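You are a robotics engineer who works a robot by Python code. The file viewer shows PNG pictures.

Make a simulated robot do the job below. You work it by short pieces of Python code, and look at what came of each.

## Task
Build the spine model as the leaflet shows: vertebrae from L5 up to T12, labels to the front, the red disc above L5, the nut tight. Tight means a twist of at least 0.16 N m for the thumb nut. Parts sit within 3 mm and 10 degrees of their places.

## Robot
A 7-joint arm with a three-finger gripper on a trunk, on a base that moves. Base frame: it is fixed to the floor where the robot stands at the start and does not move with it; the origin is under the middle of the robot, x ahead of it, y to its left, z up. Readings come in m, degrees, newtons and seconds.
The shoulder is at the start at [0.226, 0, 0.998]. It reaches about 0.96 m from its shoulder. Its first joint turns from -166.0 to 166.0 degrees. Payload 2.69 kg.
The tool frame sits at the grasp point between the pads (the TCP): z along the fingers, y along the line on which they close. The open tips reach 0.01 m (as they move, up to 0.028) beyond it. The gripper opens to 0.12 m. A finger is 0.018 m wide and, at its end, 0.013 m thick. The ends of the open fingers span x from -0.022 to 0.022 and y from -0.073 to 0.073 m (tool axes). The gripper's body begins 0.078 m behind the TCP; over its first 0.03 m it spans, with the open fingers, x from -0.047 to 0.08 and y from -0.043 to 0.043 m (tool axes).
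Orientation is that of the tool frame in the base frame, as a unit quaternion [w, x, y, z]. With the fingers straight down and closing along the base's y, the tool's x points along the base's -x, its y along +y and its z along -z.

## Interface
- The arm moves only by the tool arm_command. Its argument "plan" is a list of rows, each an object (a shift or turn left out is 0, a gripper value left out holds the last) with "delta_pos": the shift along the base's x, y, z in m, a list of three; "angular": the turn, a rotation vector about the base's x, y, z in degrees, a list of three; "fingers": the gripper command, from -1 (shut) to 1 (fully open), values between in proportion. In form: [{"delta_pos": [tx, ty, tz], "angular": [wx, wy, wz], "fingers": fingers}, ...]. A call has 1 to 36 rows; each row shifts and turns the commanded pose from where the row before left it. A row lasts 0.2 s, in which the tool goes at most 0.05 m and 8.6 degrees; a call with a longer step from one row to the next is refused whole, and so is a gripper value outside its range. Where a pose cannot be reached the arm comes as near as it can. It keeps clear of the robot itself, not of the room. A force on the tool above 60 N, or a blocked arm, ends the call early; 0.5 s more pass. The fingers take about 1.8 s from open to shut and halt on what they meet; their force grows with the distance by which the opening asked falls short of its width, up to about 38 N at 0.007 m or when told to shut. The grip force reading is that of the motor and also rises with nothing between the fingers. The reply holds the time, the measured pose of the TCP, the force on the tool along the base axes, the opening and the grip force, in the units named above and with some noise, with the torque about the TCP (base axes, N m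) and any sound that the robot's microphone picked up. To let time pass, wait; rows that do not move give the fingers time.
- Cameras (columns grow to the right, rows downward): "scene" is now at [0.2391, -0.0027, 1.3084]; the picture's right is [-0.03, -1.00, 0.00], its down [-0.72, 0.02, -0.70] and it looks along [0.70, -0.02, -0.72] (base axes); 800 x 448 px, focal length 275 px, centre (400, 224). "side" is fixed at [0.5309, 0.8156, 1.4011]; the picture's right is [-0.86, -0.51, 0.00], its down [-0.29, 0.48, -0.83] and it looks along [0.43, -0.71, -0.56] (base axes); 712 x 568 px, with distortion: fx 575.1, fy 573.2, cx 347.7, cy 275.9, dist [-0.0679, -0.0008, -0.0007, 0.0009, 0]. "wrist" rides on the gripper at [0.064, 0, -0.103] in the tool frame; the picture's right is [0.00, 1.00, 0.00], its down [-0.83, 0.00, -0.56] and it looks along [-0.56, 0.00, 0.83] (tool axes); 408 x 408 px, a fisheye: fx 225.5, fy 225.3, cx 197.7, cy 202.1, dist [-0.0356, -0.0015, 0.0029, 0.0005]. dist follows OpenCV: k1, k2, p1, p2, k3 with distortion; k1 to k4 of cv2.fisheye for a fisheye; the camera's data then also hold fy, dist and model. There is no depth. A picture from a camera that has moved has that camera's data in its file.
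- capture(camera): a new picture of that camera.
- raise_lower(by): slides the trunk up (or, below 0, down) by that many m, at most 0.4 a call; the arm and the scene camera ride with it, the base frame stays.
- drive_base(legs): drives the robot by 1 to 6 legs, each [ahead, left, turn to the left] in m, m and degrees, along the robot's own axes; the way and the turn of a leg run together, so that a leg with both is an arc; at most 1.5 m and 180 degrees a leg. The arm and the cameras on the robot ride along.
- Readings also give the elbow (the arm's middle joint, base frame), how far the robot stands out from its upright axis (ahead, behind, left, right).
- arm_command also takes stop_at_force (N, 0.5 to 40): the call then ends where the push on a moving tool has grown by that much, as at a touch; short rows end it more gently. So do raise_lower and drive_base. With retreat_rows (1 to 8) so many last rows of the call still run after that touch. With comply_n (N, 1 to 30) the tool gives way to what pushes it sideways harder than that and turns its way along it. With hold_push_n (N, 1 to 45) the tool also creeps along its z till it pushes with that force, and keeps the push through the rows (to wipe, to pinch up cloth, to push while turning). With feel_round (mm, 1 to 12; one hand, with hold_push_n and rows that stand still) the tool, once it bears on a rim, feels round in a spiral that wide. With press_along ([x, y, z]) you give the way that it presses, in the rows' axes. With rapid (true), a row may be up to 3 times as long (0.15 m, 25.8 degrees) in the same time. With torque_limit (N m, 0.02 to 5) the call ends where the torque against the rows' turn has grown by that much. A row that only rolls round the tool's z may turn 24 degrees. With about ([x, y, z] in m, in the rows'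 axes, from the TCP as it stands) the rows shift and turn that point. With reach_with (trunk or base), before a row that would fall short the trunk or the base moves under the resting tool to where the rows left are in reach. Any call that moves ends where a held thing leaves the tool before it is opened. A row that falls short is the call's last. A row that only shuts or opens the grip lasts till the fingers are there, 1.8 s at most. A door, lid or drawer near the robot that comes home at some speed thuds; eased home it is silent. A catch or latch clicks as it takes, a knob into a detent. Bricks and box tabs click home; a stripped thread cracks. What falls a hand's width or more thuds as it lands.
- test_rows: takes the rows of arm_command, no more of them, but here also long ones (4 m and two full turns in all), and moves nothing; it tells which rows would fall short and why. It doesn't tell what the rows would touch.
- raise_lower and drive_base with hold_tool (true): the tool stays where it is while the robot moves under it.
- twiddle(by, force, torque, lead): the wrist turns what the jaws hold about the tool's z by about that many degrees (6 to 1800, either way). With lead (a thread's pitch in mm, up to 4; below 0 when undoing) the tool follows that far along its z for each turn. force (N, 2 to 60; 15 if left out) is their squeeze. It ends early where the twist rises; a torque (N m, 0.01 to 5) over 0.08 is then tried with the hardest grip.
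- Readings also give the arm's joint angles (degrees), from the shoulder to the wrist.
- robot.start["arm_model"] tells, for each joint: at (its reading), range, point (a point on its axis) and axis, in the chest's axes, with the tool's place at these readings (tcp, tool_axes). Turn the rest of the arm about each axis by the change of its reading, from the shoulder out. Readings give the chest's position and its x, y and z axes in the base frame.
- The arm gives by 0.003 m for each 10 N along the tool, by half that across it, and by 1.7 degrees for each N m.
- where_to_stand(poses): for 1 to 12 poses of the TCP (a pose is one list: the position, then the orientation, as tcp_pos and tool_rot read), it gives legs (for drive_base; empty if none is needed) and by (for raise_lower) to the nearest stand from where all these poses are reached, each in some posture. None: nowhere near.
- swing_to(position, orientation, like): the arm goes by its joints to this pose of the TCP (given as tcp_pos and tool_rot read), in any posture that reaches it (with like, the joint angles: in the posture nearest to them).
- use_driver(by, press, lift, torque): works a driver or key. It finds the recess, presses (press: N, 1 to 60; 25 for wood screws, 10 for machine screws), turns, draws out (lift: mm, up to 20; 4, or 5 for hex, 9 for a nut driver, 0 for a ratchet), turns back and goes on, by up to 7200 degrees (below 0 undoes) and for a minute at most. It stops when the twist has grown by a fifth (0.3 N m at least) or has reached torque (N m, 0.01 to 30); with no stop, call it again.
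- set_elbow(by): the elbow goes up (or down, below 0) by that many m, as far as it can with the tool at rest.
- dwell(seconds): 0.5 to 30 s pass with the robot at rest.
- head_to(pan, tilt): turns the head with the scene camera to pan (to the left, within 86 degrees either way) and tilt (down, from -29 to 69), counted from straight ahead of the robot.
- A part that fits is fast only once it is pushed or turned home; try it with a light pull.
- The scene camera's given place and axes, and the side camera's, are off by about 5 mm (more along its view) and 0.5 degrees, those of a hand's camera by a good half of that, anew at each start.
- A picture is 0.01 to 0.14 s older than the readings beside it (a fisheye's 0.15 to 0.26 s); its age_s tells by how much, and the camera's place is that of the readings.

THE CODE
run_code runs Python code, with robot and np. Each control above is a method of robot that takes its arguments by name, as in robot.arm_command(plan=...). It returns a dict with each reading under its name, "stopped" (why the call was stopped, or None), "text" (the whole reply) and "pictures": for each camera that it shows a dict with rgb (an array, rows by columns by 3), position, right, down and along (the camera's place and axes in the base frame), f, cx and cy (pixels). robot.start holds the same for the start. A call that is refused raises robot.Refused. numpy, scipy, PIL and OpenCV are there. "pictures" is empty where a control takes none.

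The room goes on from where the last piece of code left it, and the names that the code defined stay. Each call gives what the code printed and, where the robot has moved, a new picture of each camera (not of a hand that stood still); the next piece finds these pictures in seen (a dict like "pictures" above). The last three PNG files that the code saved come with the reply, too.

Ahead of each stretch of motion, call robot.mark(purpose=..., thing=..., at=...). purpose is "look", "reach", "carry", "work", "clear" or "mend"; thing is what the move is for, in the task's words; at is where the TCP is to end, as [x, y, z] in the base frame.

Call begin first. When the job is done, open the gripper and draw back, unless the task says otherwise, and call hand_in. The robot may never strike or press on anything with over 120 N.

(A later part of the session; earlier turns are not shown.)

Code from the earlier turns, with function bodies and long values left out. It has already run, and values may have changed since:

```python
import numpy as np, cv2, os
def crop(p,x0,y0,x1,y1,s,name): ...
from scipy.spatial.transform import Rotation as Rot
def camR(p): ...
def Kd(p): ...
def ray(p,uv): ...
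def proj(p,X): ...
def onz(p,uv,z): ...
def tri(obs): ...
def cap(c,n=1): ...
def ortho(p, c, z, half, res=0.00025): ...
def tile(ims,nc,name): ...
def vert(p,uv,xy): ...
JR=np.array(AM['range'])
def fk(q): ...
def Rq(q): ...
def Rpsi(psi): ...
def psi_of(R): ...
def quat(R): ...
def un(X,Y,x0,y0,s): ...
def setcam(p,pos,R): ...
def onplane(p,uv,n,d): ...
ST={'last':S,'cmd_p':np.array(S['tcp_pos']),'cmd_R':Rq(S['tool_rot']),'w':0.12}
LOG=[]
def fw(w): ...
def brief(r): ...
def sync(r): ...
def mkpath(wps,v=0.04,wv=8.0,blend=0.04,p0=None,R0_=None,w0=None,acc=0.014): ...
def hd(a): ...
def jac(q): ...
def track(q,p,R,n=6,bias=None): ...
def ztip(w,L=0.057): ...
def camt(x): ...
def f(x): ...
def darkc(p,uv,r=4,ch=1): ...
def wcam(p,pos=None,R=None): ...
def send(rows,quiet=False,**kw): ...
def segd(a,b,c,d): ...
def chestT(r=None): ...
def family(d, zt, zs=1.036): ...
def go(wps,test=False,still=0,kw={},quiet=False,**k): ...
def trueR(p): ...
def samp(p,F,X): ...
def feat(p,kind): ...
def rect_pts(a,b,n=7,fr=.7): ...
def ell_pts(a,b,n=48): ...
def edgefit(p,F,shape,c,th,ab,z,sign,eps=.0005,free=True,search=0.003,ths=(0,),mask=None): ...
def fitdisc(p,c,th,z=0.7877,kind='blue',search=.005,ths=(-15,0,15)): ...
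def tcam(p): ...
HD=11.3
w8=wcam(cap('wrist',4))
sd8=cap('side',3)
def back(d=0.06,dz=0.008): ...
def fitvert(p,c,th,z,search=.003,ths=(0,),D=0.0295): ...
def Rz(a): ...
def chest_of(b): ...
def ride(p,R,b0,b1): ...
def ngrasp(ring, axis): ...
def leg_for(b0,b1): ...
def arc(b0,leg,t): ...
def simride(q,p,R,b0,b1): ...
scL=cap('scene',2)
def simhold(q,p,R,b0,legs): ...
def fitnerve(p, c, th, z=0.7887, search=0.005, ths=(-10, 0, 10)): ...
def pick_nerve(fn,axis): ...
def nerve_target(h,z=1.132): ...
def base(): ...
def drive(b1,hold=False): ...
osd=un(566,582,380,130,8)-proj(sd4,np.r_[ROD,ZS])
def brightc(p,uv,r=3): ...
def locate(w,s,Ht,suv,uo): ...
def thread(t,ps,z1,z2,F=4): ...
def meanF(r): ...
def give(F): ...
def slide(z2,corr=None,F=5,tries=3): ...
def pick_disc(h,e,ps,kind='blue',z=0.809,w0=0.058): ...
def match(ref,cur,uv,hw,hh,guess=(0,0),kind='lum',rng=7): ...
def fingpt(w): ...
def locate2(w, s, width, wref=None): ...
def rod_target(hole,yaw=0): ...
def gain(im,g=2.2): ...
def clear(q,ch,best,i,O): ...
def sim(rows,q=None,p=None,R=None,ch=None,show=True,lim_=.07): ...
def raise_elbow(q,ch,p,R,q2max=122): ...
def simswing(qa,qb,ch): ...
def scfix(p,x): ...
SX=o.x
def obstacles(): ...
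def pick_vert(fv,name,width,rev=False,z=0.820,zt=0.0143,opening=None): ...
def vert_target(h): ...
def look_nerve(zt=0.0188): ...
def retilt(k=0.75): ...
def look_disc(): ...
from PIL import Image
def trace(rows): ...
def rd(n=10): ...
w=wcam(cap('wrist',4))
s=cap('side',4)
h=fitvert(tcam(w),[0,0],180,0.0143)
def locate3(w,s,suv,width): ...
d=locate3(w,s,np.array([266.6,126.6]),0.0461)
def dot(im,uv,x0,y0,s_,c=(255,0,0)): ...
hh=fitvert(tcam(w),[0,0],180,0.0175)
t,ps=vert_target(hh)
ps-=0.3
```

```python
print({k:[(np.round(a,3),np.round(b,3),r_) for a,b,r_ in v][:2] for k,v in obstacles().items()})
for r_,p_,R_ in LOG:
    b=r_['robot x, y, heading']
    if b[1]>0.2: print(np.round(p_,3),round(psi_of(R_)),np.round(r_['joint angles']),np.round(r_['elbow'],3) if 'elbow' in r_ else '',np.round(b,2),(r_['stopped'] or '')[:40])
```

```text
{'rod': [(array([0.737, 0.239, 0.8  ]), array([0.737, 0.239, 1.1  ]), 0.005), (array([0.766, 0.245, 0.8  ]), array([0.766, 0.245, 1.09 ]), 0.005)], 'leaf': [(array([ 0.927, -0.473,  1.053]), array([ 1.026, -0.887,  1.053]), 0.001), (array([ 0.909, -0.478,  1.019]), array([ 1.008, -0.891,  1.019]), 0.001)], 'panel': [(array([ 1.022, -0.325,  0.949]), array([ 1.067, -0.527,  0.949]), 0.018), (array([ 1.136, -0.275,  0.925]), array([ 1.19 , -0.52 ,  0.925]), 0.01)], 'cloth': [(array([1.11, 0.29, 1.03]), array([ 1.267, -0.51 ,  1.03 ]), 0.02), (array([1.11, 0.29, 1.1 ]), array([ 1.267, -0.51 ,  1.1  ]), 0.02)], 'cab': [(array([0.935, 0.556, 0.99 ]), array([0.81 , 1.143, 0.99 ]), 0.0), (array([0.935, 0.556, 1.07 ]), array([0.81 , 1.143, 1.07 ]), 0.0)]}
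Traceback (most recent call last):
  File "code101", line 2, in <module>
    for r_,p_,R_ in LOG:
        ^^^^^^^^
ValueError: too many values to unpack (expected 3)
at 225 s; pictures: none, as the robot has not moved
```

```python
for e in LOG:
    r_=e if isinstance(e,dict) else e[0]
    b=r_['robot x, y, heading']
    print(np.round(r_['tcp_pos'],3),round(psi_of(Rq(r_['tool_rot']))),np.round(r_['joint angles']),np.round(r_['elbow'],3) if 'elbow' in r_ else '',np.round(b,2),(r_['stopped'] or '')[:20])
```

```text
[0.682 0.355 0.866] 5 [   4.   99.  -85.   82.  -82.   97. -105.] [0.584 0.01  1.055] [-0.  0. -0.] 
[0.681 0.353 0.813] -5 [  5.  95. -88.  85. -85.  92. -94.] [0.587 0.005 1.032] [-0.  0. -0.] 
[0.681 0.354 0.808] -5 [  5.  95. -89.  85. -85.  92. -94.] [0.585 0.003 1.029] [-0.  0. -0.] stopped in row 7: th
[0.68  0.354 0.808] -5 [  5.  95. -89.  85. -85.  92. -94.] [0.585 0.003 1.029] [-0.  0. -0.] 
[0.703 0.328 1.135] -61 [ -6. 124. -85.  48. -67. 115. -59.] [0.517 0.068 1.204] [-0.  0. -0.] 
[0.77  0.222 1.136] -88 [  9. 121. -85.  53. -66. 111. -42.] [ 0.533 -0.01   1.224] [-0.  0. -0.] 
[0.77  0.22  1.094] -88 [ 12. 118. -85.  61. -67. 107. -38.] [ 0.543 -0.035  1.208] [-0.  0. -0.] 
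[0.77  0.22  1.031] -88 [ 16. 114. -87.  70. -68. 101. -35.] [ 0.55  -0.06   1.185] [-0.  0. -0.] 
[0.77  0.22  1.031] -88 [ 16. 114. -87.  70. -68. 101. -35.] [ 0.55  -0.058  1.184] [-0.  0. -0.] 
[0.528 0.286 0.874] -32 [ 18. 105. -87. 120. -76.  85. -46.] [ 0.568 -0.071  1.131] [-0.  0. -0.] 
[0.529 0.284 0.809] -34 [ 17. 101. -95. 121. -83.  80. -44.] [ 0.575 -0.072  1.103] [-0.  0. -0.] 
[0.717 0.236 1.141] 11 [  12.  118.  -73.   66.  -69.  115. -128.] [ 0.539 -0.032  1.212] [-0.  0. -0.] 
[0.736 0.24  1.094] 11 [  12.  114.  -76.   68.  -72.  111. -129.] [ 0.552 -0.04   1.192] [-0.  0. -0.] 
[0.736 0.24  1.03 ] 11 [  16.  109.  -78.   76.  -74.  106. -126.] [ 0.56  -0.059  1.154] [-0.  0. -0.] 
[0.735 0.24  1.03 ] 11 [  16.  109.  -78.   77.  -74.  106. -126.] [ 0.563 -0.062  1.158] [-0.  0. -0.] 
[0.759 0.095 0.887] -85 [ 37. 105. -92.  93. -75.  88. -40.] [ 0.528 -0.182  1.127] [-0.  0. -0.] 
[0.754 0.096 0.82 ] -86 [ 37. 100. -96.  95. -80.  83. -37.] [ 0.528 -0.184  1.094] [-0.  0. -0.] 
[0.735 0.24  1.149] 11 [   9.  120.  -77.   59.  -69.  115. -133.] [ 0.538 -0.013  1.222] [-0.  0. -0.] 
[0.735 0.239 1.092] 11 [  13.  115.  -78.   69.  -70.  110. -129.] [ 0.547 -0.04   1.194] [-0.  0. -0.] 
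[0.734 0.238 1.03 ] 11 [  16.  110.  -79.   77.  -72.  104. -126.] [ 0.555 -0.06   1.163] [-0.  0. -0.] 
[0.734 0.238 1.03 ] 11 [  16.  110.  -79.   77.  -72.  104. -126.] [ 0.555 -0.06   1.163] [-0.  0. -0.] 
[0.73  0.42  1.052] -55 [-19. 114. -95.  39. -70. 105. -65.] [0.526 0.141 1.18 ] [-0.  0. -0.] 
[0.969 0.356 0.863] -94 [ 72.  99. -93.  71. -80.  90. -77.] [0.61  0.336 1.093] [ 0.19  0.59 10.  ] 
[0.971 0.355 0.812] -94 [ 72.  96. -96.  71. -83.  86. -77.] [0.609 0.335 1.066] [ 0.19  0.59 10.  ] 
[0.972 0.354 0.807] -94 [ 72.  95. -96.  71. -83.  86. -77.] [0.61  0.334 1.063] [ 0.19  0.59 10.  ] stopped in row 6: th
[0.97  0.356 0.809] -95 [ 72.  95. -96.  71. -83.  86. -77.] [0.61  0.334 1.063] [ 0.19  0.59 10.  ] 
[0.839 0.349 1.103] -88 [ 88. 112. -68.  80. -70. 113. -81.] [0.509 0.319 1.183] [ 0.19  0.59 10.  ] 
[0.77  0.214 1.136] -88 [ 56. 117. -71.  74. -66. 114. -74.] [0.451 0.145 1.212] [  0.07   0.45 -10.2 ] 
[0.771 0.219 1.104] -88 [ 57. 115. -72.  79. -67. 111. -72.] [0.448 0.132 1.196] [  0.07   0.45 -10.2 ] stopped in row 9: th
[0.773 0.218 1.032] -88 [ 60. 109. -75.  88. -71. 105. -69.] [0.44  0.111 1.165] [  0.07   0.45 -10.2 ] 
[0.773 0.218 1.032] -88 [ 60. 109. -75.  88. -71. 105. -69.] [0.44  0.111 1.165] [  0.07   0.45 -10.2 ] 
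[0.785 0.111 1.062] -70 [  58.  109.  -75.   68.  -76.  110. -106.] [0.447 0.114 1.163] [  0.07   0.45 -10.2 ] 
[ 1.043 -0.213  0.877] -45 [ 28.  97. -87.  79. -83.  94. -94.] [ 0.753 -0.428  1.081] [ 0.23 -0.2  -9.6 ] 
[ 1.038 -0.212  0.81 ] -31 [  29.   92.  -91.   81.  -88.   89. -106.] [ 0.751 -0.43   1.05 ] [ 0.23 -0.2  -9.6 ] 
[0.719 0.236 1.142] 11 [-30. 122. -79.  67. -63. 111. -96.] [ 0.718 -0.095  1.232] [ 0.23 -0.2  -9.6 ] 
[0.735 0.239 1.094] 12 [-28. 118. -81.  71. -65. 107. -96.] [ 0.734 -0.104  1.212] [ 0.23 -0.2  -9.6 ] 
[0.736 0.238 1.029] 12 [-25. 114. -83.  80. -68. 100. -93.] [ 0.754 -0.114  1.183] [ 0.23 -0.2  -9.6 ] 
[0.736 0.238 1.029] 12 [-25. 114. -83.  80. -68. 100. -93.] [ 0.754 -0.114  1.183] [ 0.23 -0.2  -9.6 ] 
[0.648 0.22  1.079] 11 [-26. 117. -75.  88. -63. 104. -80.] [ 0.743 -0.114  1.208] [ 0.23 -0.2  -9.6 ] 
[ 1.149 -0.652  1.022] -14 [  20.  107.  -79.   68.  -79.  106. -124.] [ 0.868 -0.855  1.147] [ 0.33 -0.68 -9.8 ] 
[ 1.128 -0.637  0.825] -12 [  23.  107. -106.   85.  -71.   76. -121.] [ 0.865 -0.87   1.133] [ 0.33 -0.68 -9.8 ] 
[ 0.854 -0.289  1.15 ] -169 [-21. 124. -78.  72. -60. 110.  81.] [ 0.836 -0.624  1.245] [ 0.33 -0.68 -9.8 ] 
[0.736 0.24  1.154] -169 [-32. 124. -82.  61. -62. 112.  80.] [ 0.708 -0.09   1.241] [  0.23  -0.2  -10.  ] 
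[0.736 0.241 1.096] -169 [-28. 120. -83.  71. -63. 105.  84.] [ 0.732 -0.102  1.223] [  0.23  -0.2  -10.  ] 
[0.736 0.241 1.033] -169 [-25. 116. -85.  79. -65.  99.  87.] [ 0.752 -0.115  1.195] [  0.23  -0.2  -10.  ] 
[0.736 0.241 1.033] -169 [-25. 116. -85.  79. -65.  99.  87.] [ 0.752 -0.115  1.195] [  0.23  -0.2  -10.  ] 
[ 0.773 -0.651  0.865] -68 [  91.   95.  -86.   96.  -84.   94. -116.] [ 0.419 -0.591  1.075] [  0.23  -0.2  -10.  ] 
[ 0.774 -0.65   0.812] -68 [  91.   92.  -90.   97.  -88.   90. -115.] [ 0.418 -0.592  1.05 ] [  0.23  -0.2  -10.  ] 
[ 0.773 -0.648  0.808] -68 [  91.   92.  -90.   97.  -89.   90. -115.] [ 0.42  -0.59   1.046] [  0.23  -0.2  -10.  ] stopped in row 8: th
[ 0.775 -0.65   0.811] -68 [  91.   92.  -90.   97.  -88.   90. -115.] [ 0.418 -0.591  1.047] [  0.23  -0.2  -10.  ] 
[ 0.772 -0.649  0.84 ] -68 [  91.   94.  -88.   98.  -86.   92. -115.] [ 0.414 -0.594  1.063] [  0.23  -0.2  -10.  ] 
[0.77  0.22  1.133] -90 [-26. 122. -82.  65. -63. 109.  -2.] [ 0.728 -0.116  1.234] [  0.23  -0.2  -10.  ] 
[0.772 0.221 1.104] -89 [-24. 120. -82.  69. -64. 106.  -1.] [ 0.742 -0.122  1.224] [  0.23  -0.2  -10.  ] stopped in row 8: th
[ 0.722 -0.484  0.881] -36 [  97.   94.  -79.  128.  -79.   96. -122.] [ 0.376 -0.585  1.072] [  0.23  -0.2  -10.  ] 
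[ 0.721 -0.483  0.809] -36 [  98.   90.  -89.  130.  -90.   91. -122.] [ 0.375 -0.588  1.039] [  0.23  -0.2  -10.  ] 
[0.718 0.236 1.143] 11 [-30. 121. -78.  67. -64. 111. -95.] [ 0.72  -0.095  1.234] [  0.23  -0.2  -10.  ] 
[0.737 0.24  1.028] 12 [-25. 112. -82.  80. -69. 101. -93.] [ 0.759 -0.111  1.18 ] [  0.23  -0.2  -10.  ] 
[0.737 0.24  1.028] 12 [-25. 112. -82.  80. -69. 101. -93.] [ 0.759 -0.111  1.18 ] [  0.23  -0.2  -10.  ] 
[ 0.75  -0.376  0.878] 15 [  83.   94.  -78.  135.  -79.   96. -152.] [ 0.463 -0.594  1.072] [  0.23  -0.2  -10.  ] 
[ 0.752 -0.371  0.821] 15 [  83.   91.  -87.  136.  -88.   92. -151.] [ 0.469 -0.594  1.043] [  0.23  -0.2  -10.  ] 
[0.773 0.197 1.148] 13 [ -22.  123.  -80.   68.  -62.  110. -104.] [ 0.732 -0.133  1.239] [  0.23  -0.2  -10.  ] 
[0.736 0.239 1.027] 13 [-24. 116. -86.  80. -65.  98. -95.] [ 0.75  -0.117  1.198] [  0.23  -0.2  -10.  ] 
[0.736 0.239 1.027] 13 [-24. 116. -86.  80. -65.  98. -95.] [ 0.753 -0.115  1.194] [  0.23  -0.2  -10.  ]
at 225 s; pictures: none, as the robot has not moved
```

```python
def ikq2(p,R,ch,q2,q0=None):
    c,Rc=ch; pl=Rc.T@(p-c); Rl=Rc.T@R
    brg=np.degrees(np.arctan2(pl[1],pl[0]-.1)); q=np.array([45-brg,q2,-85,85,-80,95,-60.])
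    # align joint 7 first
    pp,RR,_=fk(q); e=Rot.from_matrix(Rl@RR.T).as_rotvec(degrees=True); q[6]-=e[2]
    for i in range(40):
        pp,RR,_=fk(q); e=np.r_[pl-pp,Rot.from_matrix(Rl@RR.T).as_rotvec()]
        if np.linalg.norm(e)<2e-4: break
        J=np.delete(jac(q),1,1); dq=np.degrees(np.linalg.solve(J.T@J+1e-5*np.eye(6),J.T@e)); dq*=min(1,20/np.abs(dq).max()); q+=np.insert(dq,1,0)
    q[6]=(q[6]+180)%360-180
    return q,np.linalg.norm(e)<1e-3
O=obstacles(); O2={k:O[k] for k in('rod','cab')}
def ev(b,p,ps,q2,links=('elbow','fore','upper','wrist')):
    ch=chest_of(b); q,ok=ikq2(np.array(p),Rpsi(ps),ch,q2)
    if not ok: return None
    best={}; clear(q,ch,best,0,O2); lim=min((q-JR[:,0]).min(),(JR[:,1]-q).min())
    return q,min(v[0] for k,v in best.items() if k[0] in links),lim
g3,p3=ngrasp(np.array([.869,.382]),52); g2,p2=ngrasp(np.array([.769,.371]),-3); g2b,p2b=ngrasp(np.array([.769,.371]),177)
import time;t0=time.time()
for hdg in(-30,-15):
  for y in(.5,.6,.7):
    for x in(0.05,.13):
        b=(x,y,hdg); tb=segd(np.r_[x,y,0],np.r_[x,y,0]+1e-9,np.array([.43,.35,0]),np.array([.732,-1.0,0])); post=np.hypot(x+.068,y-.919)
        out=[]
        for nm,p,ps,q2,L in(('n3',g3,p3,95,None),('n2',g2,p2,95,None),('pl',[.77,.22,1.135],-88,119,('upper',)),('d2',[.582,.205,.81],-70,95,None),('L2',[.645,.113,.82],0,95,None)):
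            e=ev(b,p,ps,q2) if L is None else ev(b,p,ps,q2,L)
            out.append(nm+(':--' if e is None else ':q1 %d q4 %d q7 %d cl %.3f lim %d'%(e[0][0],e[0][3],e[0][6],e[1],e[2])))
        print(b,'tb %.2f post %.2f'%(tb,post),' | '.join(out))
print(time.time()-t0); print(ST['last']['text'])
```

```text
(0.05, 0.5, -30) tb 0.41 post 0.44 n3:q1 1 q4 66 q7 172 cl -0.005 lim 0 | n2:q1 17 q4 92 q7 -122 cl 0.006 lim 29 | pl:q1 25 q4 65 q7 -73 cl 0.297 lim 2 | d2:q1 62 q4 127 q7 -74 cl 0.105 lim 19 | L2:q1 58 q4 107 q7 -161 cl 0.103 lim 10
(0.13, 0.5, -30) tb 0.34 post 0.46 n3:q1 13 q4 89 q7 -175 cl -0.041 lim -3 | n2:q1 27 q4 110 q7 -114 cl -0.014 lim 29 | pl:q1 40 q4 84 q7 -66 cl 0.292 lim 3 | d2:q1 75 q4 139 q7 -75 cl 0.105 lim 7 | L2:q1 70 q4 120 q7 -160 cl 0.103 lim 11
(0.05, 0.6, -30) tb 0.45 post 0.34 n3:q1 9 q4 64 q7 162 cl 0.033 lim 9 | n2:q1 26 q4 89 q7 -134 cl 0.032 lim 29 | pl:q1 27 q4 52 q7 -90 cl 0.289 lim 1 | d2:q1 68 q4 116 q7 -91 cl 0.105 lim 28 | L2:q1 59 q4 92 q7 -176 cl 0.103 lim -4
(0.13, 0.6, -30) tb 0.39 post 0.38 n3:q1 22 q4 88 q7 173 cl -0.008 lim -1 | n2:q1 37 q4 107 q7 -127 cl 0.017 lim 29 | pl:q1 44 q4 74 q7 -82 cl 0.293 lim 2 | d2:q1 81 q4 127 q7 -94 cl 0.105 lim 19 | L2:q1 72 q4 105 q7 -176 cl 0.103 lim -4
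(0.05, 0.7, -30) tb 0.52 post 0.25 n3:q1 14 q4 57 q7 150 cl 0.081 lim 21 | n2:q1 32 q4 81 q7 -148 cl 0.057 lim 23 | pl:q1 15 q4 18 q7 -116 cl 0.271 lim 0 | d2:q1 69 q4 101 q7 -107 cl 0.105 lim 28 | L2:q1 56 q4 73 q7 166 cl 0.103 lim 5
(0.13, 0.7, -30) tb 0.46 post 0.30 n3:q1 29 q4 82 q7 160 cl 0.041 lim 11 | n2:q1 44 q4 99 q7 -142 cl 0.047 lim 29 | pl:q1 42 q4 57 q7 -100 cl 0.287 lim 1 | d2:q1 82 q4 112 q7 -110 cl 0.105 lim 28 | L2:q1 69 q4 86 q7 167 cl 0.103 lim 4
(0.05, 0.5, -15) tb 0.41 post 0.44 n3:q1 25 q4 73 q7 170 cl 0.001 lim 1 | n2:q1 40 q4 96 q7 -126 cl 0.015 lim 29 | pl:q1 47 q4 66 q7 -79 cl 0.294 lim 2 | d2:q1 84 q4 125 q7 -84 cl 0.105 lim 21 | L2:q1 77 q4 103 q7 -169 cl 0.103 lim 2
(0.13, 0.5, -15) tb 0.34 post 0.46 n3:q1 36 q4 94 q7 -178 cl -0.033 lim -6 | n2:q1 50 q4 113 q7 -119 cl -0.002 lim 29 | pl:q1 62 q4 84 q7 -73 cl 0.290 lim 3 | d2:q1 98 q4 136 q7 -87 cl 0.105 lim 10 | L2:q1 90 q4 115 q7 -170 cl 0.103 lim 1
(0.05, 0.6, -15) tb 0.45 post 0.34 n3:q1 32 q4 69 q7 159 cl 0.044 lim 12 | n2:q1 48 q4 91 q7 -139 cl 0.042 lim 29 | pl:q1 46 q4 49 q7 -97 cl 0.286 lim 1 | d2:q1 88 q4 112 q7 -101 cl 0.105 lim 28 | L2:q1 77 q4 87 q7 174 cl 0.103 lim -2
(0.13, 0.6, -15) tb 0.39 post 0.38 n3:q1 44 q4 90 q7 168 cl 0.009 lim 3 | n2:q1 60 q4 108 q7 -134 cl 0.031 lim 29 | pl:q1 63 q4 71 q7 -90 cl 0.291 lim 2 | d2:q1 101 q4 122 q7 -104 cl 0.105 lim 24 | L2:q1 89 q4 98 q7 173 cl 0.103 lim -1
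(0.05, 0.7, -15) tb 0.52 post 0.25 n3:q1 35 q4 58 q7 145 cl 0.093 lim 26 | n2:q1 52 q4 81 q7 -154 cl 0.067 lim 17 | pl:-- | d2:q1 86 q4 95 q7 -116 cl 0.105 lim 28 | L2:q1 71 q4 63 q7 157 cl 0.103 lim 14
(0.13, 0.7, -15) tb 0.46 post 0.30 n3:q1 50 q4 82 q7 154 cl 0.062 lim 17 | n2:q1 65 q4 98 q7 -149 cl 0.059 lim 22 | pl:q1 58 q4 49 q7 -109 cl 0.284 lim 1 | d2:q1 99 q4 104 q7 -119 cl 0.105 lim 28 | L2:q1 84 q4 77 q7 157 cl 0.103 lim 14
1.2978174686431885
time: 225.0
tcp_pos: [0.7361, 0.239, 1.0266]
tool_rot: [0.0, -0.11, 0.994, 0.001]
wrist_force: [0.4, 0.1, 0.8]
mean force: [-0.03, -0.22, 0.58]
moment: [0.02, -0.04, -0.02]
width: 0.0592
gripper_force: 0.1
joint angles: [-24.4, 115.6, -85.6, 80.4, -65.4, 98.0, -94.8]
elbow: [0.7533, -0.1148, 1.1939]
joints allow a turn about the tool's z of: [270.0, -80.0]
trunk travel left (down, up): [-0.616, -0.003]
robot x, y, heading: [0.2281, -0.1953, -10.0]
stands out: [0.579, 0.306, 0.567, 0.306]
chest position: [0.3498, -0.2166, 1.0386]
chest axes: [[0.9855, -0.1694, 0.0], [0.1694, 0.9855, 0.0], [0.0, 0.0, 1.0]]
head pan, tilt: [-4.9, 44.9]
at 225 s; pictures: none, as the robot has not moved
```

```python
g3b,p3b=ngrasp(np.array([.869,.382]),232)
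for hdg in(-35,-20):
  for y in(.42,.5,.58):
    for x in(0.03,.09):
        b=(x,y,hdg); tb=segd(np.r_[x,y,0],np.r_[x,y,0]+1e-9,np.array([.43,.35,0]),np.array([.732,-1.0,0])); post=np.hypot(x+.068,y-.919)
        out=[]
        for nm,p,ps,q2,L in(('n3',g3,p3,115,None),('n3b',g3b,p3b,115,None),('n3b',g3b,p3b,100,None),('n2',g2,p2,115,None),('n2',g2,p2,100,None),('pl',[.77,.22,1.135],-88,119,('upper',)),('L2',[.645,.113,.82],0,95,None)):
            e=ev(b,p,ps,q2) if L is None else ev(b,p,ps,q2,L)
            out.append(nm+(':--' if e is None else ' q1 %d q7 %d cl %.3f'%(e[0][0],e[0][6],e[1])))
        print(b,' | '.join(out))
```

```text
(0.03, 0.42, -35) n3 q1 -36 q7 155 cl 0.062 | n3b q1 -18 q7 -12 cl 0.005 | n3b q1 -9 q7 -3 cl -0.022 | n2 q1 -7 q7 -124 cl 0.010 | n2 q1 -2 q7 -118 cl -0.004 | pl q1 8 q7 -64 cl 0.301 | L2 q1 43 q7 -147 cl 0.103
(0.09, 0.42, -35) n3 q1 -17 q7 176 cl -0.007 | n3b q1 -6 q7 0 cl -0.026 | n3b q1 0 q7 6 cl -0.042 | n2 q1 0 q7 -114 cl -0.013 | n2 q1 4 q7 -110 cl -0.025 | pl q1 19 q7 -57 cl 0.303 | L2 q1 51 q7 -144 cl 0.103
(0.03, 0.5, -35) n3 q1 -24 q7 153 cl 0.067 | n3b q1 -10 q7 -18 cl 0.021 | n3b q1 -1 q7 -10 cl -0.004 | n2 q1 0 q7 -131 cl 0.025 | n2 q1 6 q7 -125 cl 0.012 | pl q1 13 q7 -75 cl 0.295 | L2 q1 47 q7 -159 cl 0.103
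(0.09, 0.5, -35) n3 q1 -8 q7 170 cl 0.009 | n3b q1 2 q7 -6 cl -0.010 | n3b q1 7 q7 -1 cl -0.029 | n2 q1 9 q7 -122 cl 0.006 | n2 q1 14 q7 -118 cl -0.005 | pl q1 25 q7 -68 cl 0.299 | L2 q1 56 q7 -157 cl 0.103
(0.03, 0.58, -35) n3 q1 -18 q7 146 cl 0.092 | n3b q1 -4 q7 -27 cl 0.043 | n3b q1 4 q7 -18 cl 0.019 | n2 q1 7 q7 -140 cl 0.043 | n2 q1 13 q7 -134 cl 0.031 | pl q1 14 q7 -88 cl 0.288 | L2 q1 49 q7 -171 cl 0.103
(0.09, 0.58, -35) n3 q1 0 q7 163 cl 0.034 | n3b q1 8 q7 -15 cl 0.014 | n3b q1 14 q7 -9 cl -0.004 | n2 q1 17 q7 -132 cl 0.027 | n2 q1 22 q7 -127 cl 0.017 | pl q1 28 q7 -80 cl 0.294 | L2 q1 59 q7 -170 cl 0.103
(0.03, 0.42, -20) n3 q1 -3 q7 164 cl 0.027 | n3b q1 8 q7 -10 cl -0.001 | n3b q1 15 q7 -3 cl -0.023 | n2 q1 17 q7 -124 cl 0.010 | n2 q1 22 q7 -119 cl -0.002 | pl q1 32 q7 -68 cl 0.300 | L2 q1 65 q7 -154 cl 0.103
(0.09, 0.42, -20) n3 q1 8 q7 178 cl -0.012 | n3b q1 18 q7 0 cl -0.026 | n3b q1 23 q7 5 cl -0.044 | n2 q1 25 q7 -116 cl -0.010 | n2 q1 28 q7 -112 cl -0.020 | pl q1 43 q7 -61 cl 0.297 | L2 q1 74 q7 -153 cl 0.103
(0.03, 0.5, -20) n3 q1 4 q7 158 cl 0.049 | n3b q1 15 q7 -18 cl 0.020 | n3b q1 22 q7 -11 cl -0.001 | n2 q1 25 q7 -133 cl 0.029 | n2 q1 30 q7 -127 cl 0.017 | pl q1 36 q7 -79 cl 0.294 | L2 q1 68 q7 -166 cl 0.103
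(0.09, 0.5, -20) n3 q1 17 q7 170 cl 0.008 | n3b q1 26 q7 -8 cl -0.005 | n3b q1 31 q7 -3 cl -0.022 | n2 q1 34 q7 -125 cl 0.012 | n2 q1 38 q7 -121 cl 0.003 | pl q1 48 q7 -73 cl 0.296 | L2 q1 78 q7 -166 cl 0.103
(0.03, 0.58, -20) n3 q1 9 q7 149 cl 0.082 | n3b q1 19 q7 -28 cl 0.045 | n3b q1 27 q7 -20 cl 0.025 | n2 q1 31 q7 -143 cl 0.049 | n2 q1 36 q7 -137 cl 0.038 | pl q1 36 q7 -93 cl 0.287 | L2 q1 68 q7 -179 cl 0.103
(0.09, 0.58, -20) n3 q1 23 q7 161 cl 0.039 | n3b q1 32 q7 -18 cl 0.021 | n3b q1 37 q7 -13 cl 0.005 | n2 q1 41 q7 -136 cl 0.036 | n2 q1 45 q7 -132 cl 0.027 | pl q1 49 q7 -86 cl 0.292 | L2 q1 78 q7 -179 cl 0.103
at 225 s; pictures: none, as the robot has not moved
```

```python
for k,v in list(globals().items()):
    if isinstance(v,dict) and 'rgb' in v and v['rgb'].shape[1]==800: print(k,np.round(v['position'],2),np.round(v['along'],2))
w=wcam(cap('wrist',4)); sd=cap('side',4); sc=cap('scene',4); S=scfix(sc,SX)
tile([cv2.resize(ortho(w,[0.63,0.113],0.8057,.06),(600,600)),cv2.resize(ortho(sd,[0.63,0.113],0.8057,.06),(600,600)),cv2.resize(ortho(S,[0.63,0.113],0.8057,.06),(600,600))],3,'a.png')
for P in (w,sd):
    try: print(fitvert(P,[0.645,0.113],180,0.8057,search=.008,ths=(-15,0,15),D=.03))
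    except Exception as e: print(e)
```

```text
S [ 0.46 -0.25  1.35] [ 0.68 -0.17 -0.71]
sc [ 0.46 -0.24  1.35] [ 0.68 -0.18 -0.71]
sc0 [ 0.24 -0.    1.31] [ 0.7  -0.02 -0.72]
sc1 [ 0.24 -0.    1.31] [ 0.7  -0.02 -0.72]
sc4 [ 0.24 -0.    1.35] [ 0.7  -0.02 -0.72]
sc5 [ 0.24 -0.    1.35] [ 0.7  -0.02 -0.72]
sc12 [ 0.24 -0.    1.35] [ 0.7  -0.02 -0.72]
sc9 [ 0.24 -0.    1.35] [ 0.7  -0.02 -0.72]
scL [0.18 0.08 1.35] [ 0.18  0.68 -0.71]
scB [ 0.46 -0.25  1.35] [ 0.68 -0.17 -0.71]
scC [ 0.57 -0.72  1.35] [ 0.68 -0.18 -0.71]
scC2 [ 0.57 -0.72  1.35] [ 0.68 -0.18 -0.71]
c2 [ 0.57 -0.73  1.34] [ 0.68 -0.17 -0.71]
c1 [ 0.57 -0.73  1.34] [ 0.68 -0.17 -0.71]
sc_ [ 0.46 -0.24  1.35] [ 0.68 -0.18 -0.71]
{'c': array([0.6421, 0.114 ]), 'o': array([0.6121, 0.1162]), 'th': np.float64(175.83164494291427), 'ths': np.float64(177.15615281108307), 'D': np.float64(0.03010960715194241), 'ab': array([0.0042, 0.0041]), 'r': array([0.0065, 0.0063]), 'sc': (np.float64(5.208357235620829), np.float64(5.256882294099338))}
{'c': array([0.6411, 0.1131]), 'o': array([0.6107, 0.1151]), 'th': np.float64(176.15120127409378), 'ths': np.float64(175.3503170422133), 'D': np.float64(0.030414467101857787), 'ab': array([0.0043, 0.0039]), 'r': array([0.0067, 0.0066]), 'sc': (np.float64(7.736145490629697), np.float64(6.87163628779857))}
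at 225 s; pictures: a.png
```

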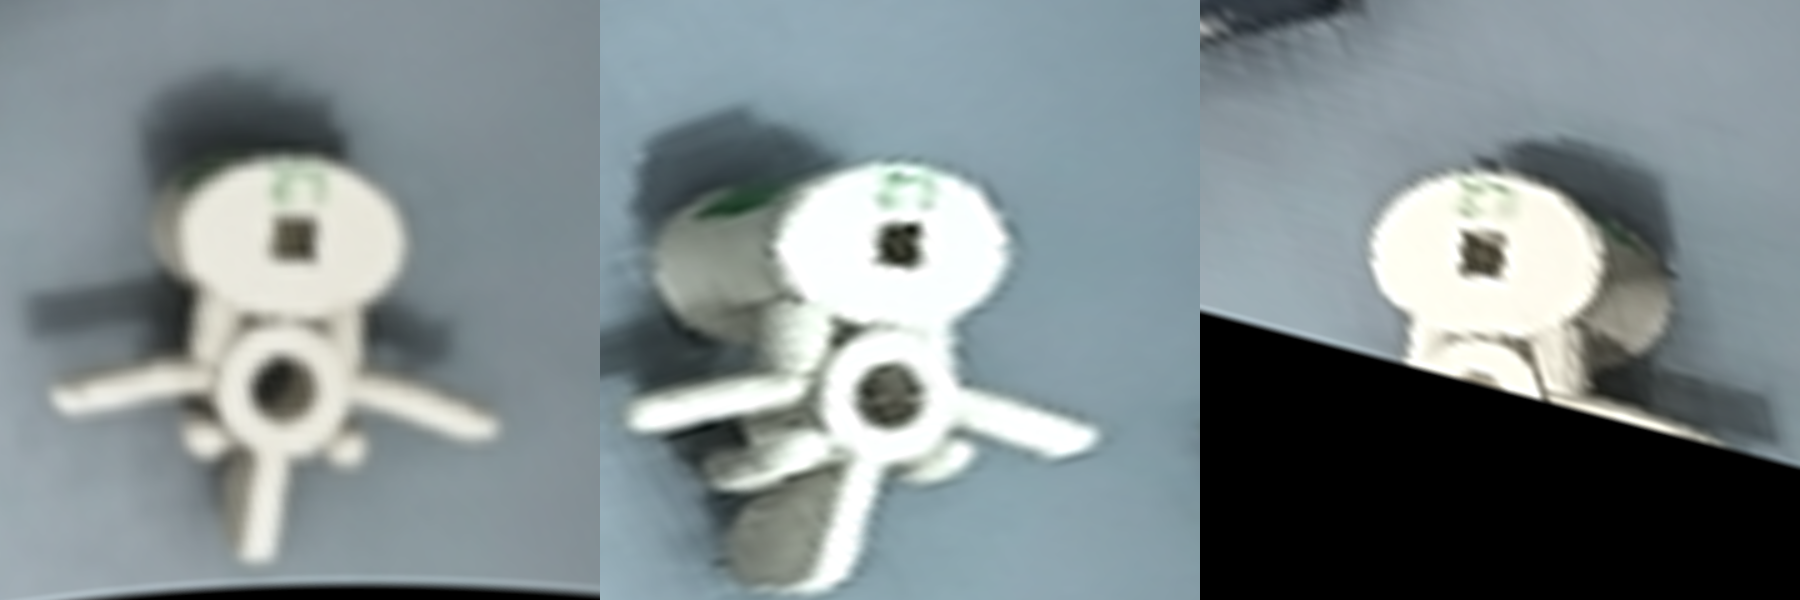

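```python
Image.fromarray(scL['rgb']).resize((1600,896),Image.BICUBIC).save('a.png')
im=ortho(scL,[0.1,0.8],0.0,.8,res=.0016)
def px(p): return (int(500-(p[1]-.8)/.0016),int(500-(p[0]-.1)/.0016))
for b,c in(((0.188,0.589),(255,0,0)),((.05,.6),(0,255,0))): cv2.circle(im,px(b),int(.306/.0016),c,1)
cv2.circle(im,px((-.068,.919)),3,(0,0,255),-1)
Image.fromarray(im).save('b.png')
```

```text
at 225 s; pictures: a.png, b.png
```

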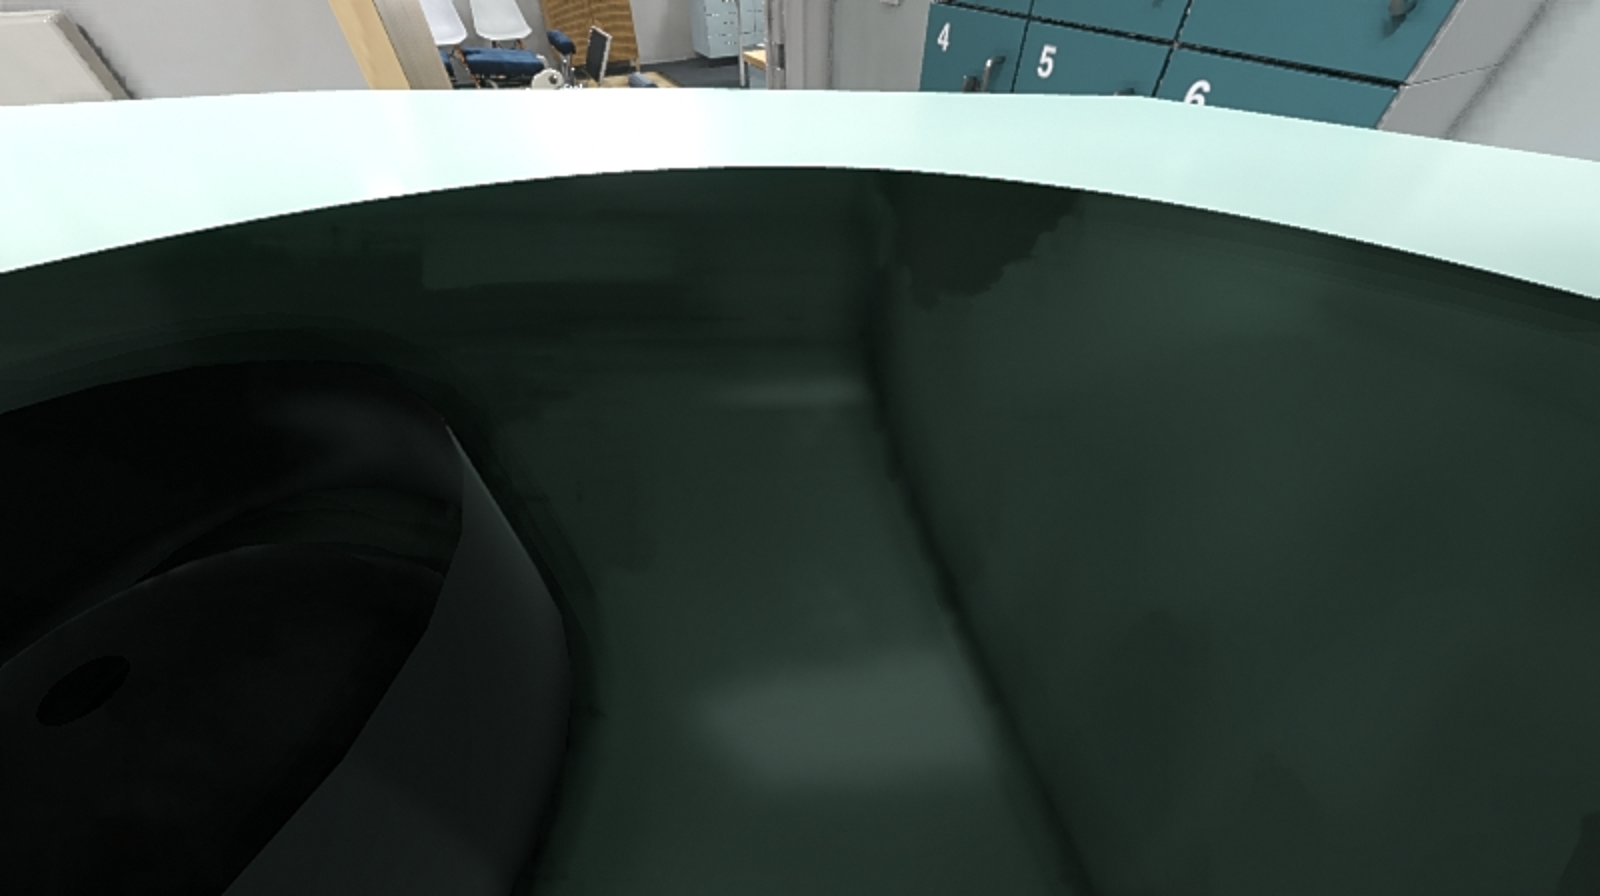

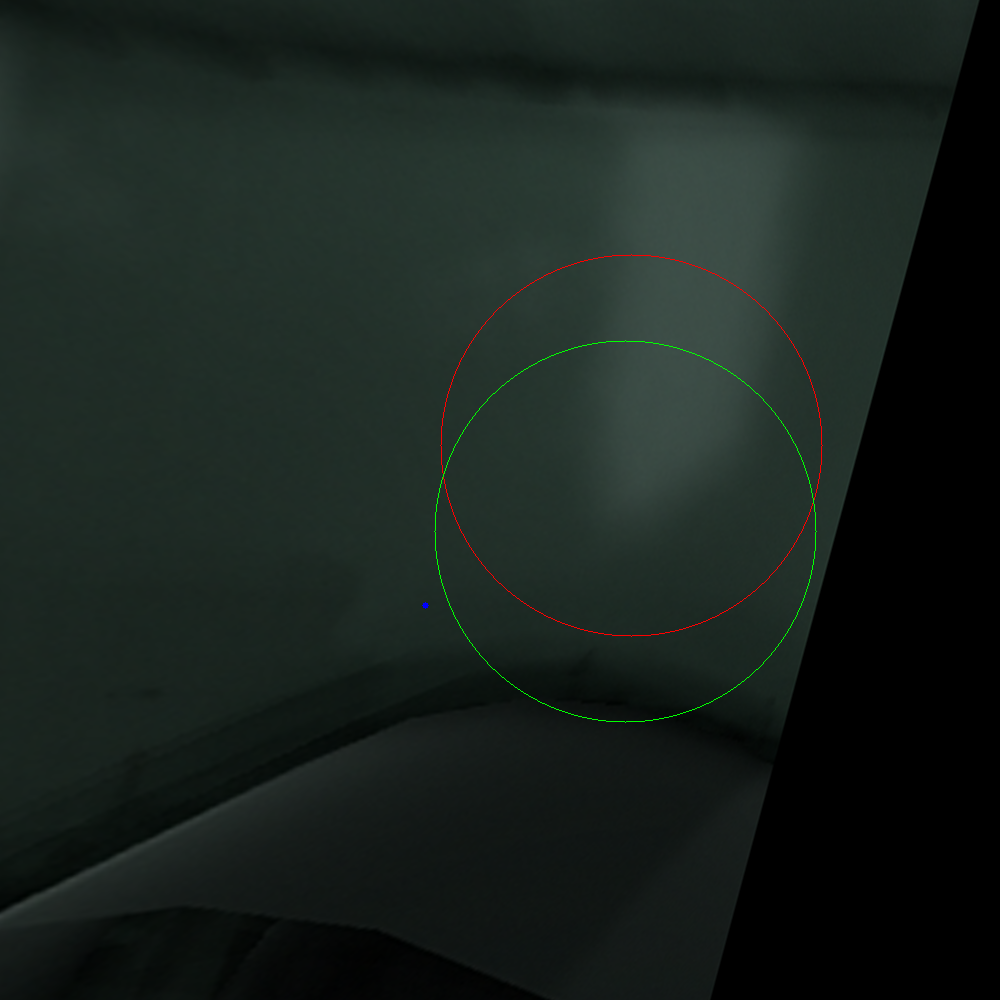

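```python
for b in((.08,.555,0),(.08,.555,10),(.08,.555,20),(.12,.58,0),(.12,.58,10),(.12,.58,20),(.188,.61,10),(.08,.555,-30),(.08,.555,-40),(.07,.5,-30),(.1,.5,-35)):
        x,y,_=b; post=np.hypot(x+.068,y-.919); out=[]
        for nm,p,ps,q2,L in(('n3b',g3b,p3b,93,None),('n2',g2,p2,93,None),('n2b',g2b,p2b,93,None),('pl',[.77,.22,1.135],-88,119,('upper',)),('d2',[.582,.205,.81],-70,95,None),('L2',[.642,.114,.82],-4,95,None),('L2p',[.737,.239,1.15],-169,122,('upper',))):
            e=ev(b,p,ps,q2) if L is None else ev(b,p,ps,q2,L)
            out.append(nm+(':--' if e is None else ' q1 %d q7 %d cl %.3f'%(e[0][0],e[0][6],e[1]) if L is None else ' q1 %d q6 %d q7 %d'%(e[0][0],e[0][5],e[0][6])))
        print(b,'%.2f'%post,' | '.join(out))
print(p2,p2b,p3b)
```

```text
(0.08, 0.555, 0) 0.39 n3b q1 61 q7 -19 cl 0.021 | n2 q1 70 q7 -138 cl 0.040 | n2b q1 77 q7 45 cl 0.064 | pl q1 69 q6 113 q7 -95 | d2 q1 109 q7 -104 cl 0.105 | L2 q1 98 q7 176 cl 0.104 | L2p q1 76 q6 112 q7 -10
(0.08, 0.555, 10) 0.39 n3b q1 72 q7 -25 cl 0.037 | n2 q1 81 q7 -144 cl 0.051 | n2b q1 89 q7 38 cl 0.071 | pl q1 76 q6 113 q7 -104 | d2 q1 118 q7 -110 cl 0.105 | L2 q1 105 q7 170 cl 0.104 | L2p q1 84 q6 112 q7 -18
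(0.08, 0.555, 20) 0.39 n3b q1 82 q7 -31 cl 0.052 | n2 q1 91 q7 -150 cl 0.062 | n2b q1 99 q7 32 cl 0.077 | pl q1 77 q6 114 q7 -116 | d2 q1 125 q7 -115 cl 0.105 | L2 q1 111 q7 163 cl 0.104 | L2p q1 88 q6 113 q7 -27
(0.12, 0.58, 0) 0.39 n3b q1 69 q7 -19 cl 0.022 | n2 q1 77 q7 -139 cl 0.042 | n2b q1 84 q7 42 cl 0.066 | pl q1 77 q6 112 q7 -97 | d2 q1 115 q7 -110 cl 0.105 | L2 q1 103 q7 172 cl 0.104 | L2p q1 84 q6 112 q7 -13
(0.12, 0.58, 10) 0.39 n3b q1 80 q7 -25 cl 0.038 | n2 q1 88 q7 -146 cl 0.054 | n2b q1 96 q7 36 cl 0.074 | pl q1 84 q6 113 q7 -105 | d2 q1 124 q7 -115 cl 0.105 | L2 q1 110 q7 165 cl 0.104 | L2p q1 91 q6 112 q7 -20
(0.12, 0.58, 20) 0.39 n3b q1 89 q7 -31 cl 0.053 | n2 q1 98 q7 -152 cl 0.064 | n2b q1 106 q7 30 cl 0.077 | pl q1 86 q6 114 q7 -115 | d2 q1 131 q7 -121 cl 0.105 | L2 q1 115 q7 159 cl 0.104 | L2p q1 96 q6 113 q7 -29
(0.188, 0.61, 10) 0.40 n3b q1 91 q7 -26 cl 0.040 | n2 q1 100 q7 -148 cl 0.058 | n2b q1 108 q7 32 cl 0.077 | pl q1 96 q6 112 q7 -107 | d2 q1 133 q7 -124 cl 0.105 | L2 q1 118 q7 159 cl 0.104 | L2p q1 103 q6 112 q7 -24
(0.08, 0.555, -30) 0.39 n3b q1 19 q7 -8 cl -0.010 | n2 q1 27 q7 -125 cl 0.013 | n2b q1 33 q7 59 cl 0.041 | pl q1 33 q6 112 q7 -79 | d2 q1 70 q7 -84 cl 0.105 | L2 q1 64 q7 -165 cl 0.104 | L2p q1 39 q6 111 q7 5
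(0.08, 0.555, -40) 0.39 n3b q1 3 q7 -7 cl -0.012 | n2 q1 11 q7 -124 cl 0.010 | n2b q1 17 q7 61 cl 0.037 | pl q1 18 q6 112 q7 -76 | d2 q1 55 q7 -78 cl 0.105 | L2 q1 50 q7 -160 cl 0.104 | L2p q1 23 q6 111 q7 8
(0.07, 0.5, -30) 0.44 n3b q1 13 q7 -3 cl -0.023 | n2 q1 20 q7 -120 cl 0.000 | n2b q1 25 q7 65 cl 0.030 | pl q1 29 q6 112 q7 -71 | d2 q1 65 q7 -74 cl 0.105 | L2 q1 61 q7 -156 cl 0.104 | L2p q1 34 q6 111 q7 13
(0.1, 0.5, -35) 0.45 n3b q1 9 q7 0 cl -0.035 | n2 q1 15 q7 -116 cl -0.009 | n2b q1 21 q7 69 cl 0.022 | pl q1 27 q6 112 q7 -67 | d2 q1 61 q7 -71 cl 0.105 | L2 q1 58 q7 -153 cl 0.104 | L2p q1 31 q6 111 q7 17
-13 167 222
at 225 s; pictures: none, as the robot has not moved
```

```python
E2=(0.08,0.555,-35)
wps=[(back(.065,.008),None,0.059),([0.652,0.30,1.04],(-75,),0.03)]
rows=mkpath(wps,v=.04,blend=.015); trace(rows); print(robot.test_rows(plan=rows)['text']); q,p,R=sim(rows)
leg=leg_for(base(),E2); print(leg)
q,b=simhold(q,p,R,base(),[leg])
hv=np.r_[g2b[:2],0.868]
rows2=mkpath([([0.70,0.375,0.98],(-90,),0.018),(hv+[0,0,.03],167,0.018),(hv,167,0.018)],p0=p,R0_=R,w0=.03)
print(len(rows2)); q,p,R=sim(rows2,q,p,R,ch=chest_of(E2))
for i in range(len(rows)): print(i,np.round(np.cumsum([x['delta_pos'] for x in rows],0)[i]@np.c_[hd(HD),hd(HD+90)],3),round(sum(x['angular'][2] for x in rows[:i+1])))
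```

```text
1 [0.696 0.231 1.034] [-24. 117. -84.  86. -63.  97. -89.] [ 0.749 -0.122  1.207]
3 [0.669 0.239 1.038] [-26. 120. -85.  87. -61.  96. -74.] [ 0.738 -0.112  1.219]
5 [0.665 0.254 1.038] [-29. 121. -88.  84. -59.  95. -59.] [ 0.727 -0.099  1.226]
7 [0.66  0.269 1.039] [-32. 123. -91.  81. -58.  94. -45.] [ 0.716 -0.086  1.232]
9 [0.656 0.284 1.039] [-35. 124. -95.  77. -56.  93. -31.] [ 0.705 -0.072  1.236]
11 [0.653 0.297 1.04 ] [-38. 124. -97.  74. -55.  93. -19.] [ 0.696 -0.06   1.236]
12 [0.652 0.3   1.04 ] [-39. 124. -97.  74. -55.  93. -16.] [ 0.695 -0.057  1.236]
every row is in reach
sim: q [-39. 124. -97.  74. -55.  93. -16.] elbow [ 0.6947 -0.057   1.2362] lim 0 {'wrist-rod': (0.009, 0), 'palm-rod': (-0.023, 0), 'fing-rod': (-0.039, 0), 'cam-rod': (0.046, 0)}
[-0.4273358259989449, 0.6415888593829725, -25.0]
hold: q [ 43. 109. -65. 110. -63. 105. -78.] lim -4 elbow [0.3686 0.1038 1.1658] {'table': 0.325, 'post': 0.393} base [  0.08    0.555 -35.   ]
19
sim: q [  23.  121. -104.  107.  -63.   70.   53.] elbow [0.4595 0.1771 1.2139] lim 1 {'fore-rod': (0.058, 18), 'wrist-rod': (0.068, 3), 'palm-rod': (0.054, 2), 'fing-rod': (0.052, 0)}
0 [-0.013 -0.   ] 0
1 [-0.04 -0.  ] 0
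2 [-0.063  0.005] -5
3 [-0.066  0.013] -13
4 [-0.066  0.021] -21
5 [-0.067  0.029] -28
6 [-0.068  0.037] -36
7 [-0.068  0.045] -44
8 [-0.069  0.053] -51
9 [-0.069  0.06 ] -59
10 [-0.07   0.068] -67
11 [-0.07   0.074] -72
12 [-0.07   0.077] -75
at 225 s; pictures: scene, wrist, side
```

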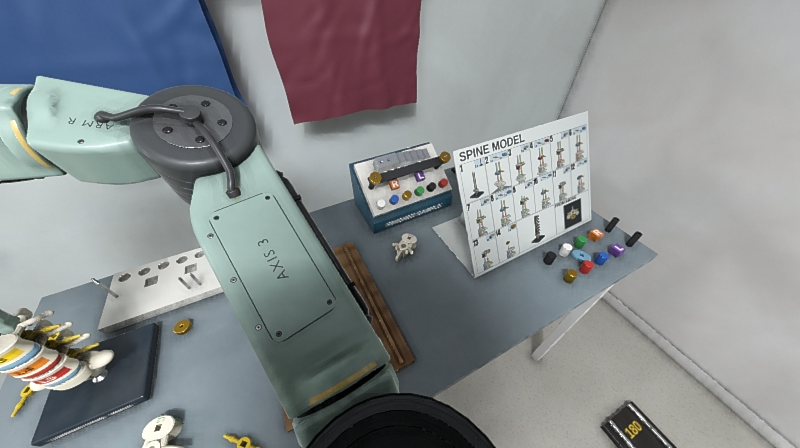

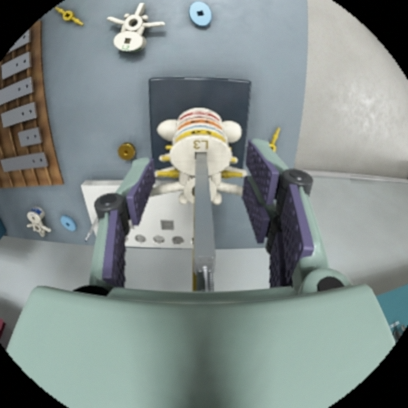

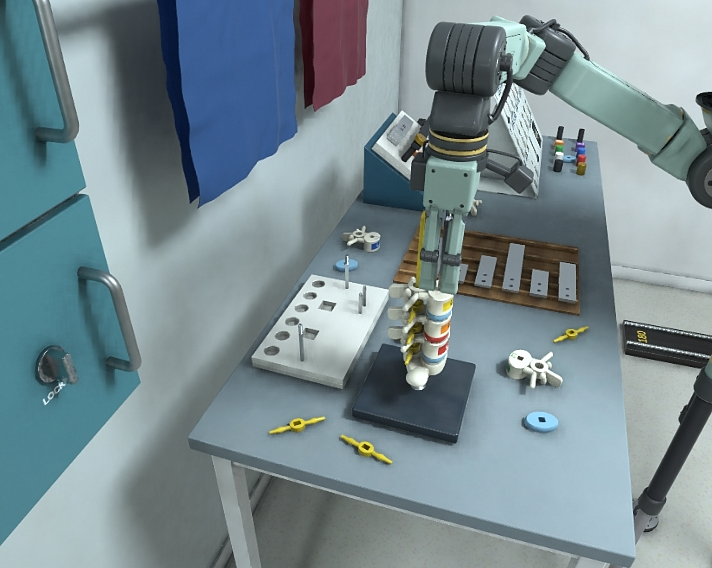

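```python
robot.mark(purpose='reach',thing='nerve',at=[float(x) for x in g2b])
r=go(wps,v=.04,blend=.015)
r=drive(E2,hold=True)
print(r['text'][-400:])
```

```text
t 228.1 tcp [0.6527, 0.3012, 1.0371] psi -62.26 tilt [-0.26  0.02] F [0.7, 0.4, -0.6] M [-0.01, -0.01, -0.02] w 0.03 gf 0.0 stopped None
   q [-38.2, 116.1, -87.1, 74.0, -65.2, 99.4, -12.4] elbow [0.716, -0.0501, 1.1957] base [0.2281, -0.1953, -10.0] chestz 1.0391
    ["joints allow a turn about the tool's z of: [180.0, -160.0]"]
   cmd [0.652 0.3   1.04 ] -62.50 read-cmd [ 0.7  1.2 -2.9]
t 243.7 tcp [0.6538, 0.297, 1.0371] psi -62.01 tilt [-0.08 -0.35] F [0.6, 0.0, -0.9] M [-0.02, 0.0, 0.02] w 0.03 gf 0.1 stopped None
   q [36.8, 98.4, -59.5, 109.4, -70.6, 115.4, -73.4] elbow [0.4047, 0.0973, 1.1137] base [0.0746, 0.5506, -34.6] chestz 1.0388
   cmd [0.6531 0.2958 1.04  ] -62.50 read-cmd [ 0.7  1.2 -2.9]
ripper_force: 0.1
joint angles: [36.8, 98.4, -59.5, 109.4, -70.6, 115.4, -73.4]
elbow: [0.4047, 0.0973, 1.1137]
trunk travel left (down, up): [-0.616, -0.003]
robot x, y, heading: [0.0746, 0.5506, -34.6]
stands out: [0.669, 0.306, 0.306, 0.306]
chest position: [0.1782, 0.479, 1.0388]
chest axes: [[0.8226, -0.5686, 0.0002], [0.5686, 0.8226, -0.0002], [0.0, 0.0003, 1.0]]
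head pan, tilt: [-4.9, 44.9]
at 244 s; pictures: scene, wrist, side
```

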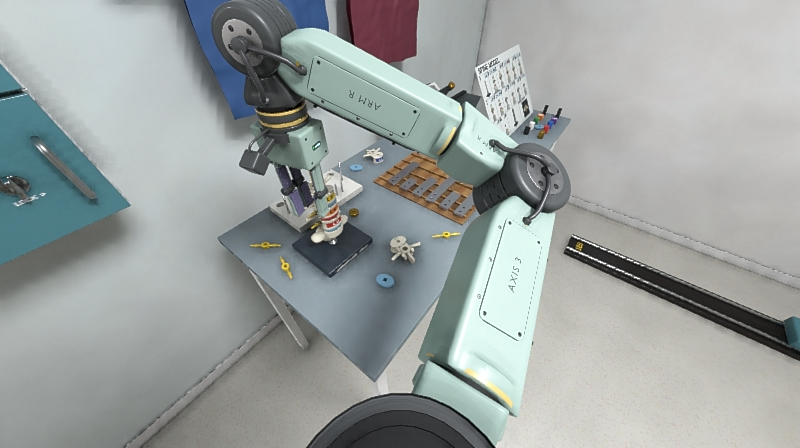

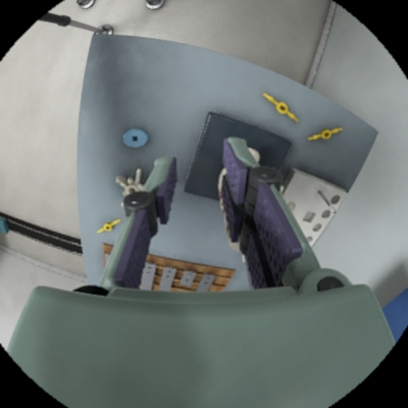

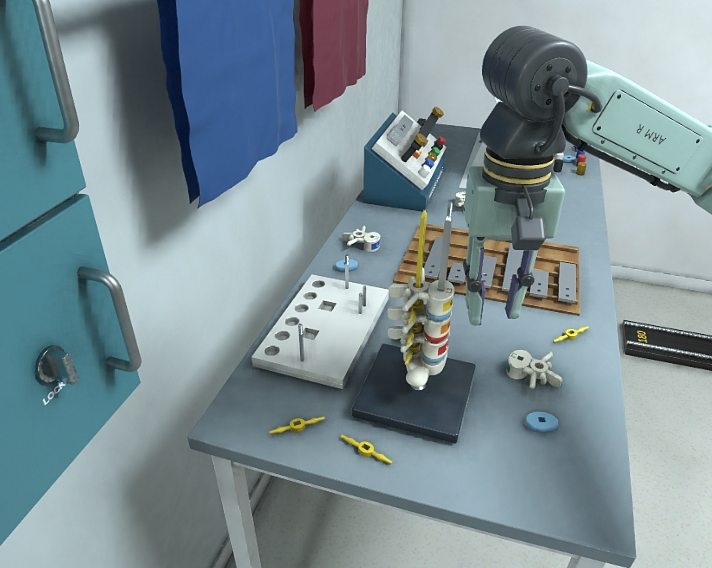

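```python
w=wcam(cap('wrist',4)); sd=cap('side',4)
for P in (w,sd):
    for c,th in(([.769,.371],-3),([.869,.382],52)):
        try: f_=fitnerve(P,c,th,search=.006); print({k:np.round(v,4) for k,v in f_.items()})
        except Exception as e: print(e)
print(fitvert(w,[0.642,0.114],176,0.8057,search=.006,D=.03) if 0 else '')
print(fitdisc(w,[.582,.205],20,0.7887,search=.008)[0],fitdisc(sd,[.582,.205],20,0.7887,search=.008)[0])
hv=np.r_[g2b[:2],0.868]
wps=[([0.70,0.375,0.98],(-90,),0.018),(hv+[0,0,.03],167,0.018),(hv,167,0.018)]
go(wps,test=True)
```

```text
{'c': array([0.7702, 0.3682]), 'th': np.float64(-4.8925), 'ab': array([0.0044, 0.0029]), 'score': np.float64(3.5889), 'tha': np.float64(-3.938), 'off': np.float64(0.0001), 'n': np.int64(24)}
{'c': array([0.8729, 0.3801]), 'th': np.float64(50.0301), 'ab': array([0.0044, 0.003 ]), 'score': np.float64(2.6826), 'tha': np.float64(50.1837), 'off': np.float64(-0.0), 'n': np.int64(24)}
{'c': array([0.7686, 0.3707]), 'th': np.float64(-6.6523), 'ab': array([0.0049, 0.0034]), 'score': np.float64(7.4953), 'tha': np.float64(-3.4792), 'off': np.float64(-0.0004), 'n': np.int64(24)}
{'c': array([0.871 , 0.3835]), 'th': np.float64(52.3518), 'ab': array([0.005 , 0.0033]), 'score': np.float64(5.5153), 'tha': np.float64(51.0182), 'off': np.float64(-0.0003), 'n': np.int64(24)}

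{'c': array([0.579 , 0.2045]), 'th': np.float64(30.812514638897923), 'ab': array([0.0041, 0.0038]), 'score': np.float64(3.250156331618237)} {'c': array([0.5789, 0.2038]), 'th': np.float64(27.574505150941953), 'ab': array([0.0044, 0.0046]), 'score': np.float64(5.39058462027752)}
19 every row is in reach
sim: q [ 25. 105. -91. 106. -76.  85.  59.] elbow [0.4676 0.1397 1.1292] lim 0 {'fore-rod': (0.043, 18), 'wrist-rod': (0.066, 4), 'palm-rod': (0.051, 2), 'fing-rod': (0.048, 0)}
at 244 s; pictures: scene, wrist, side
```

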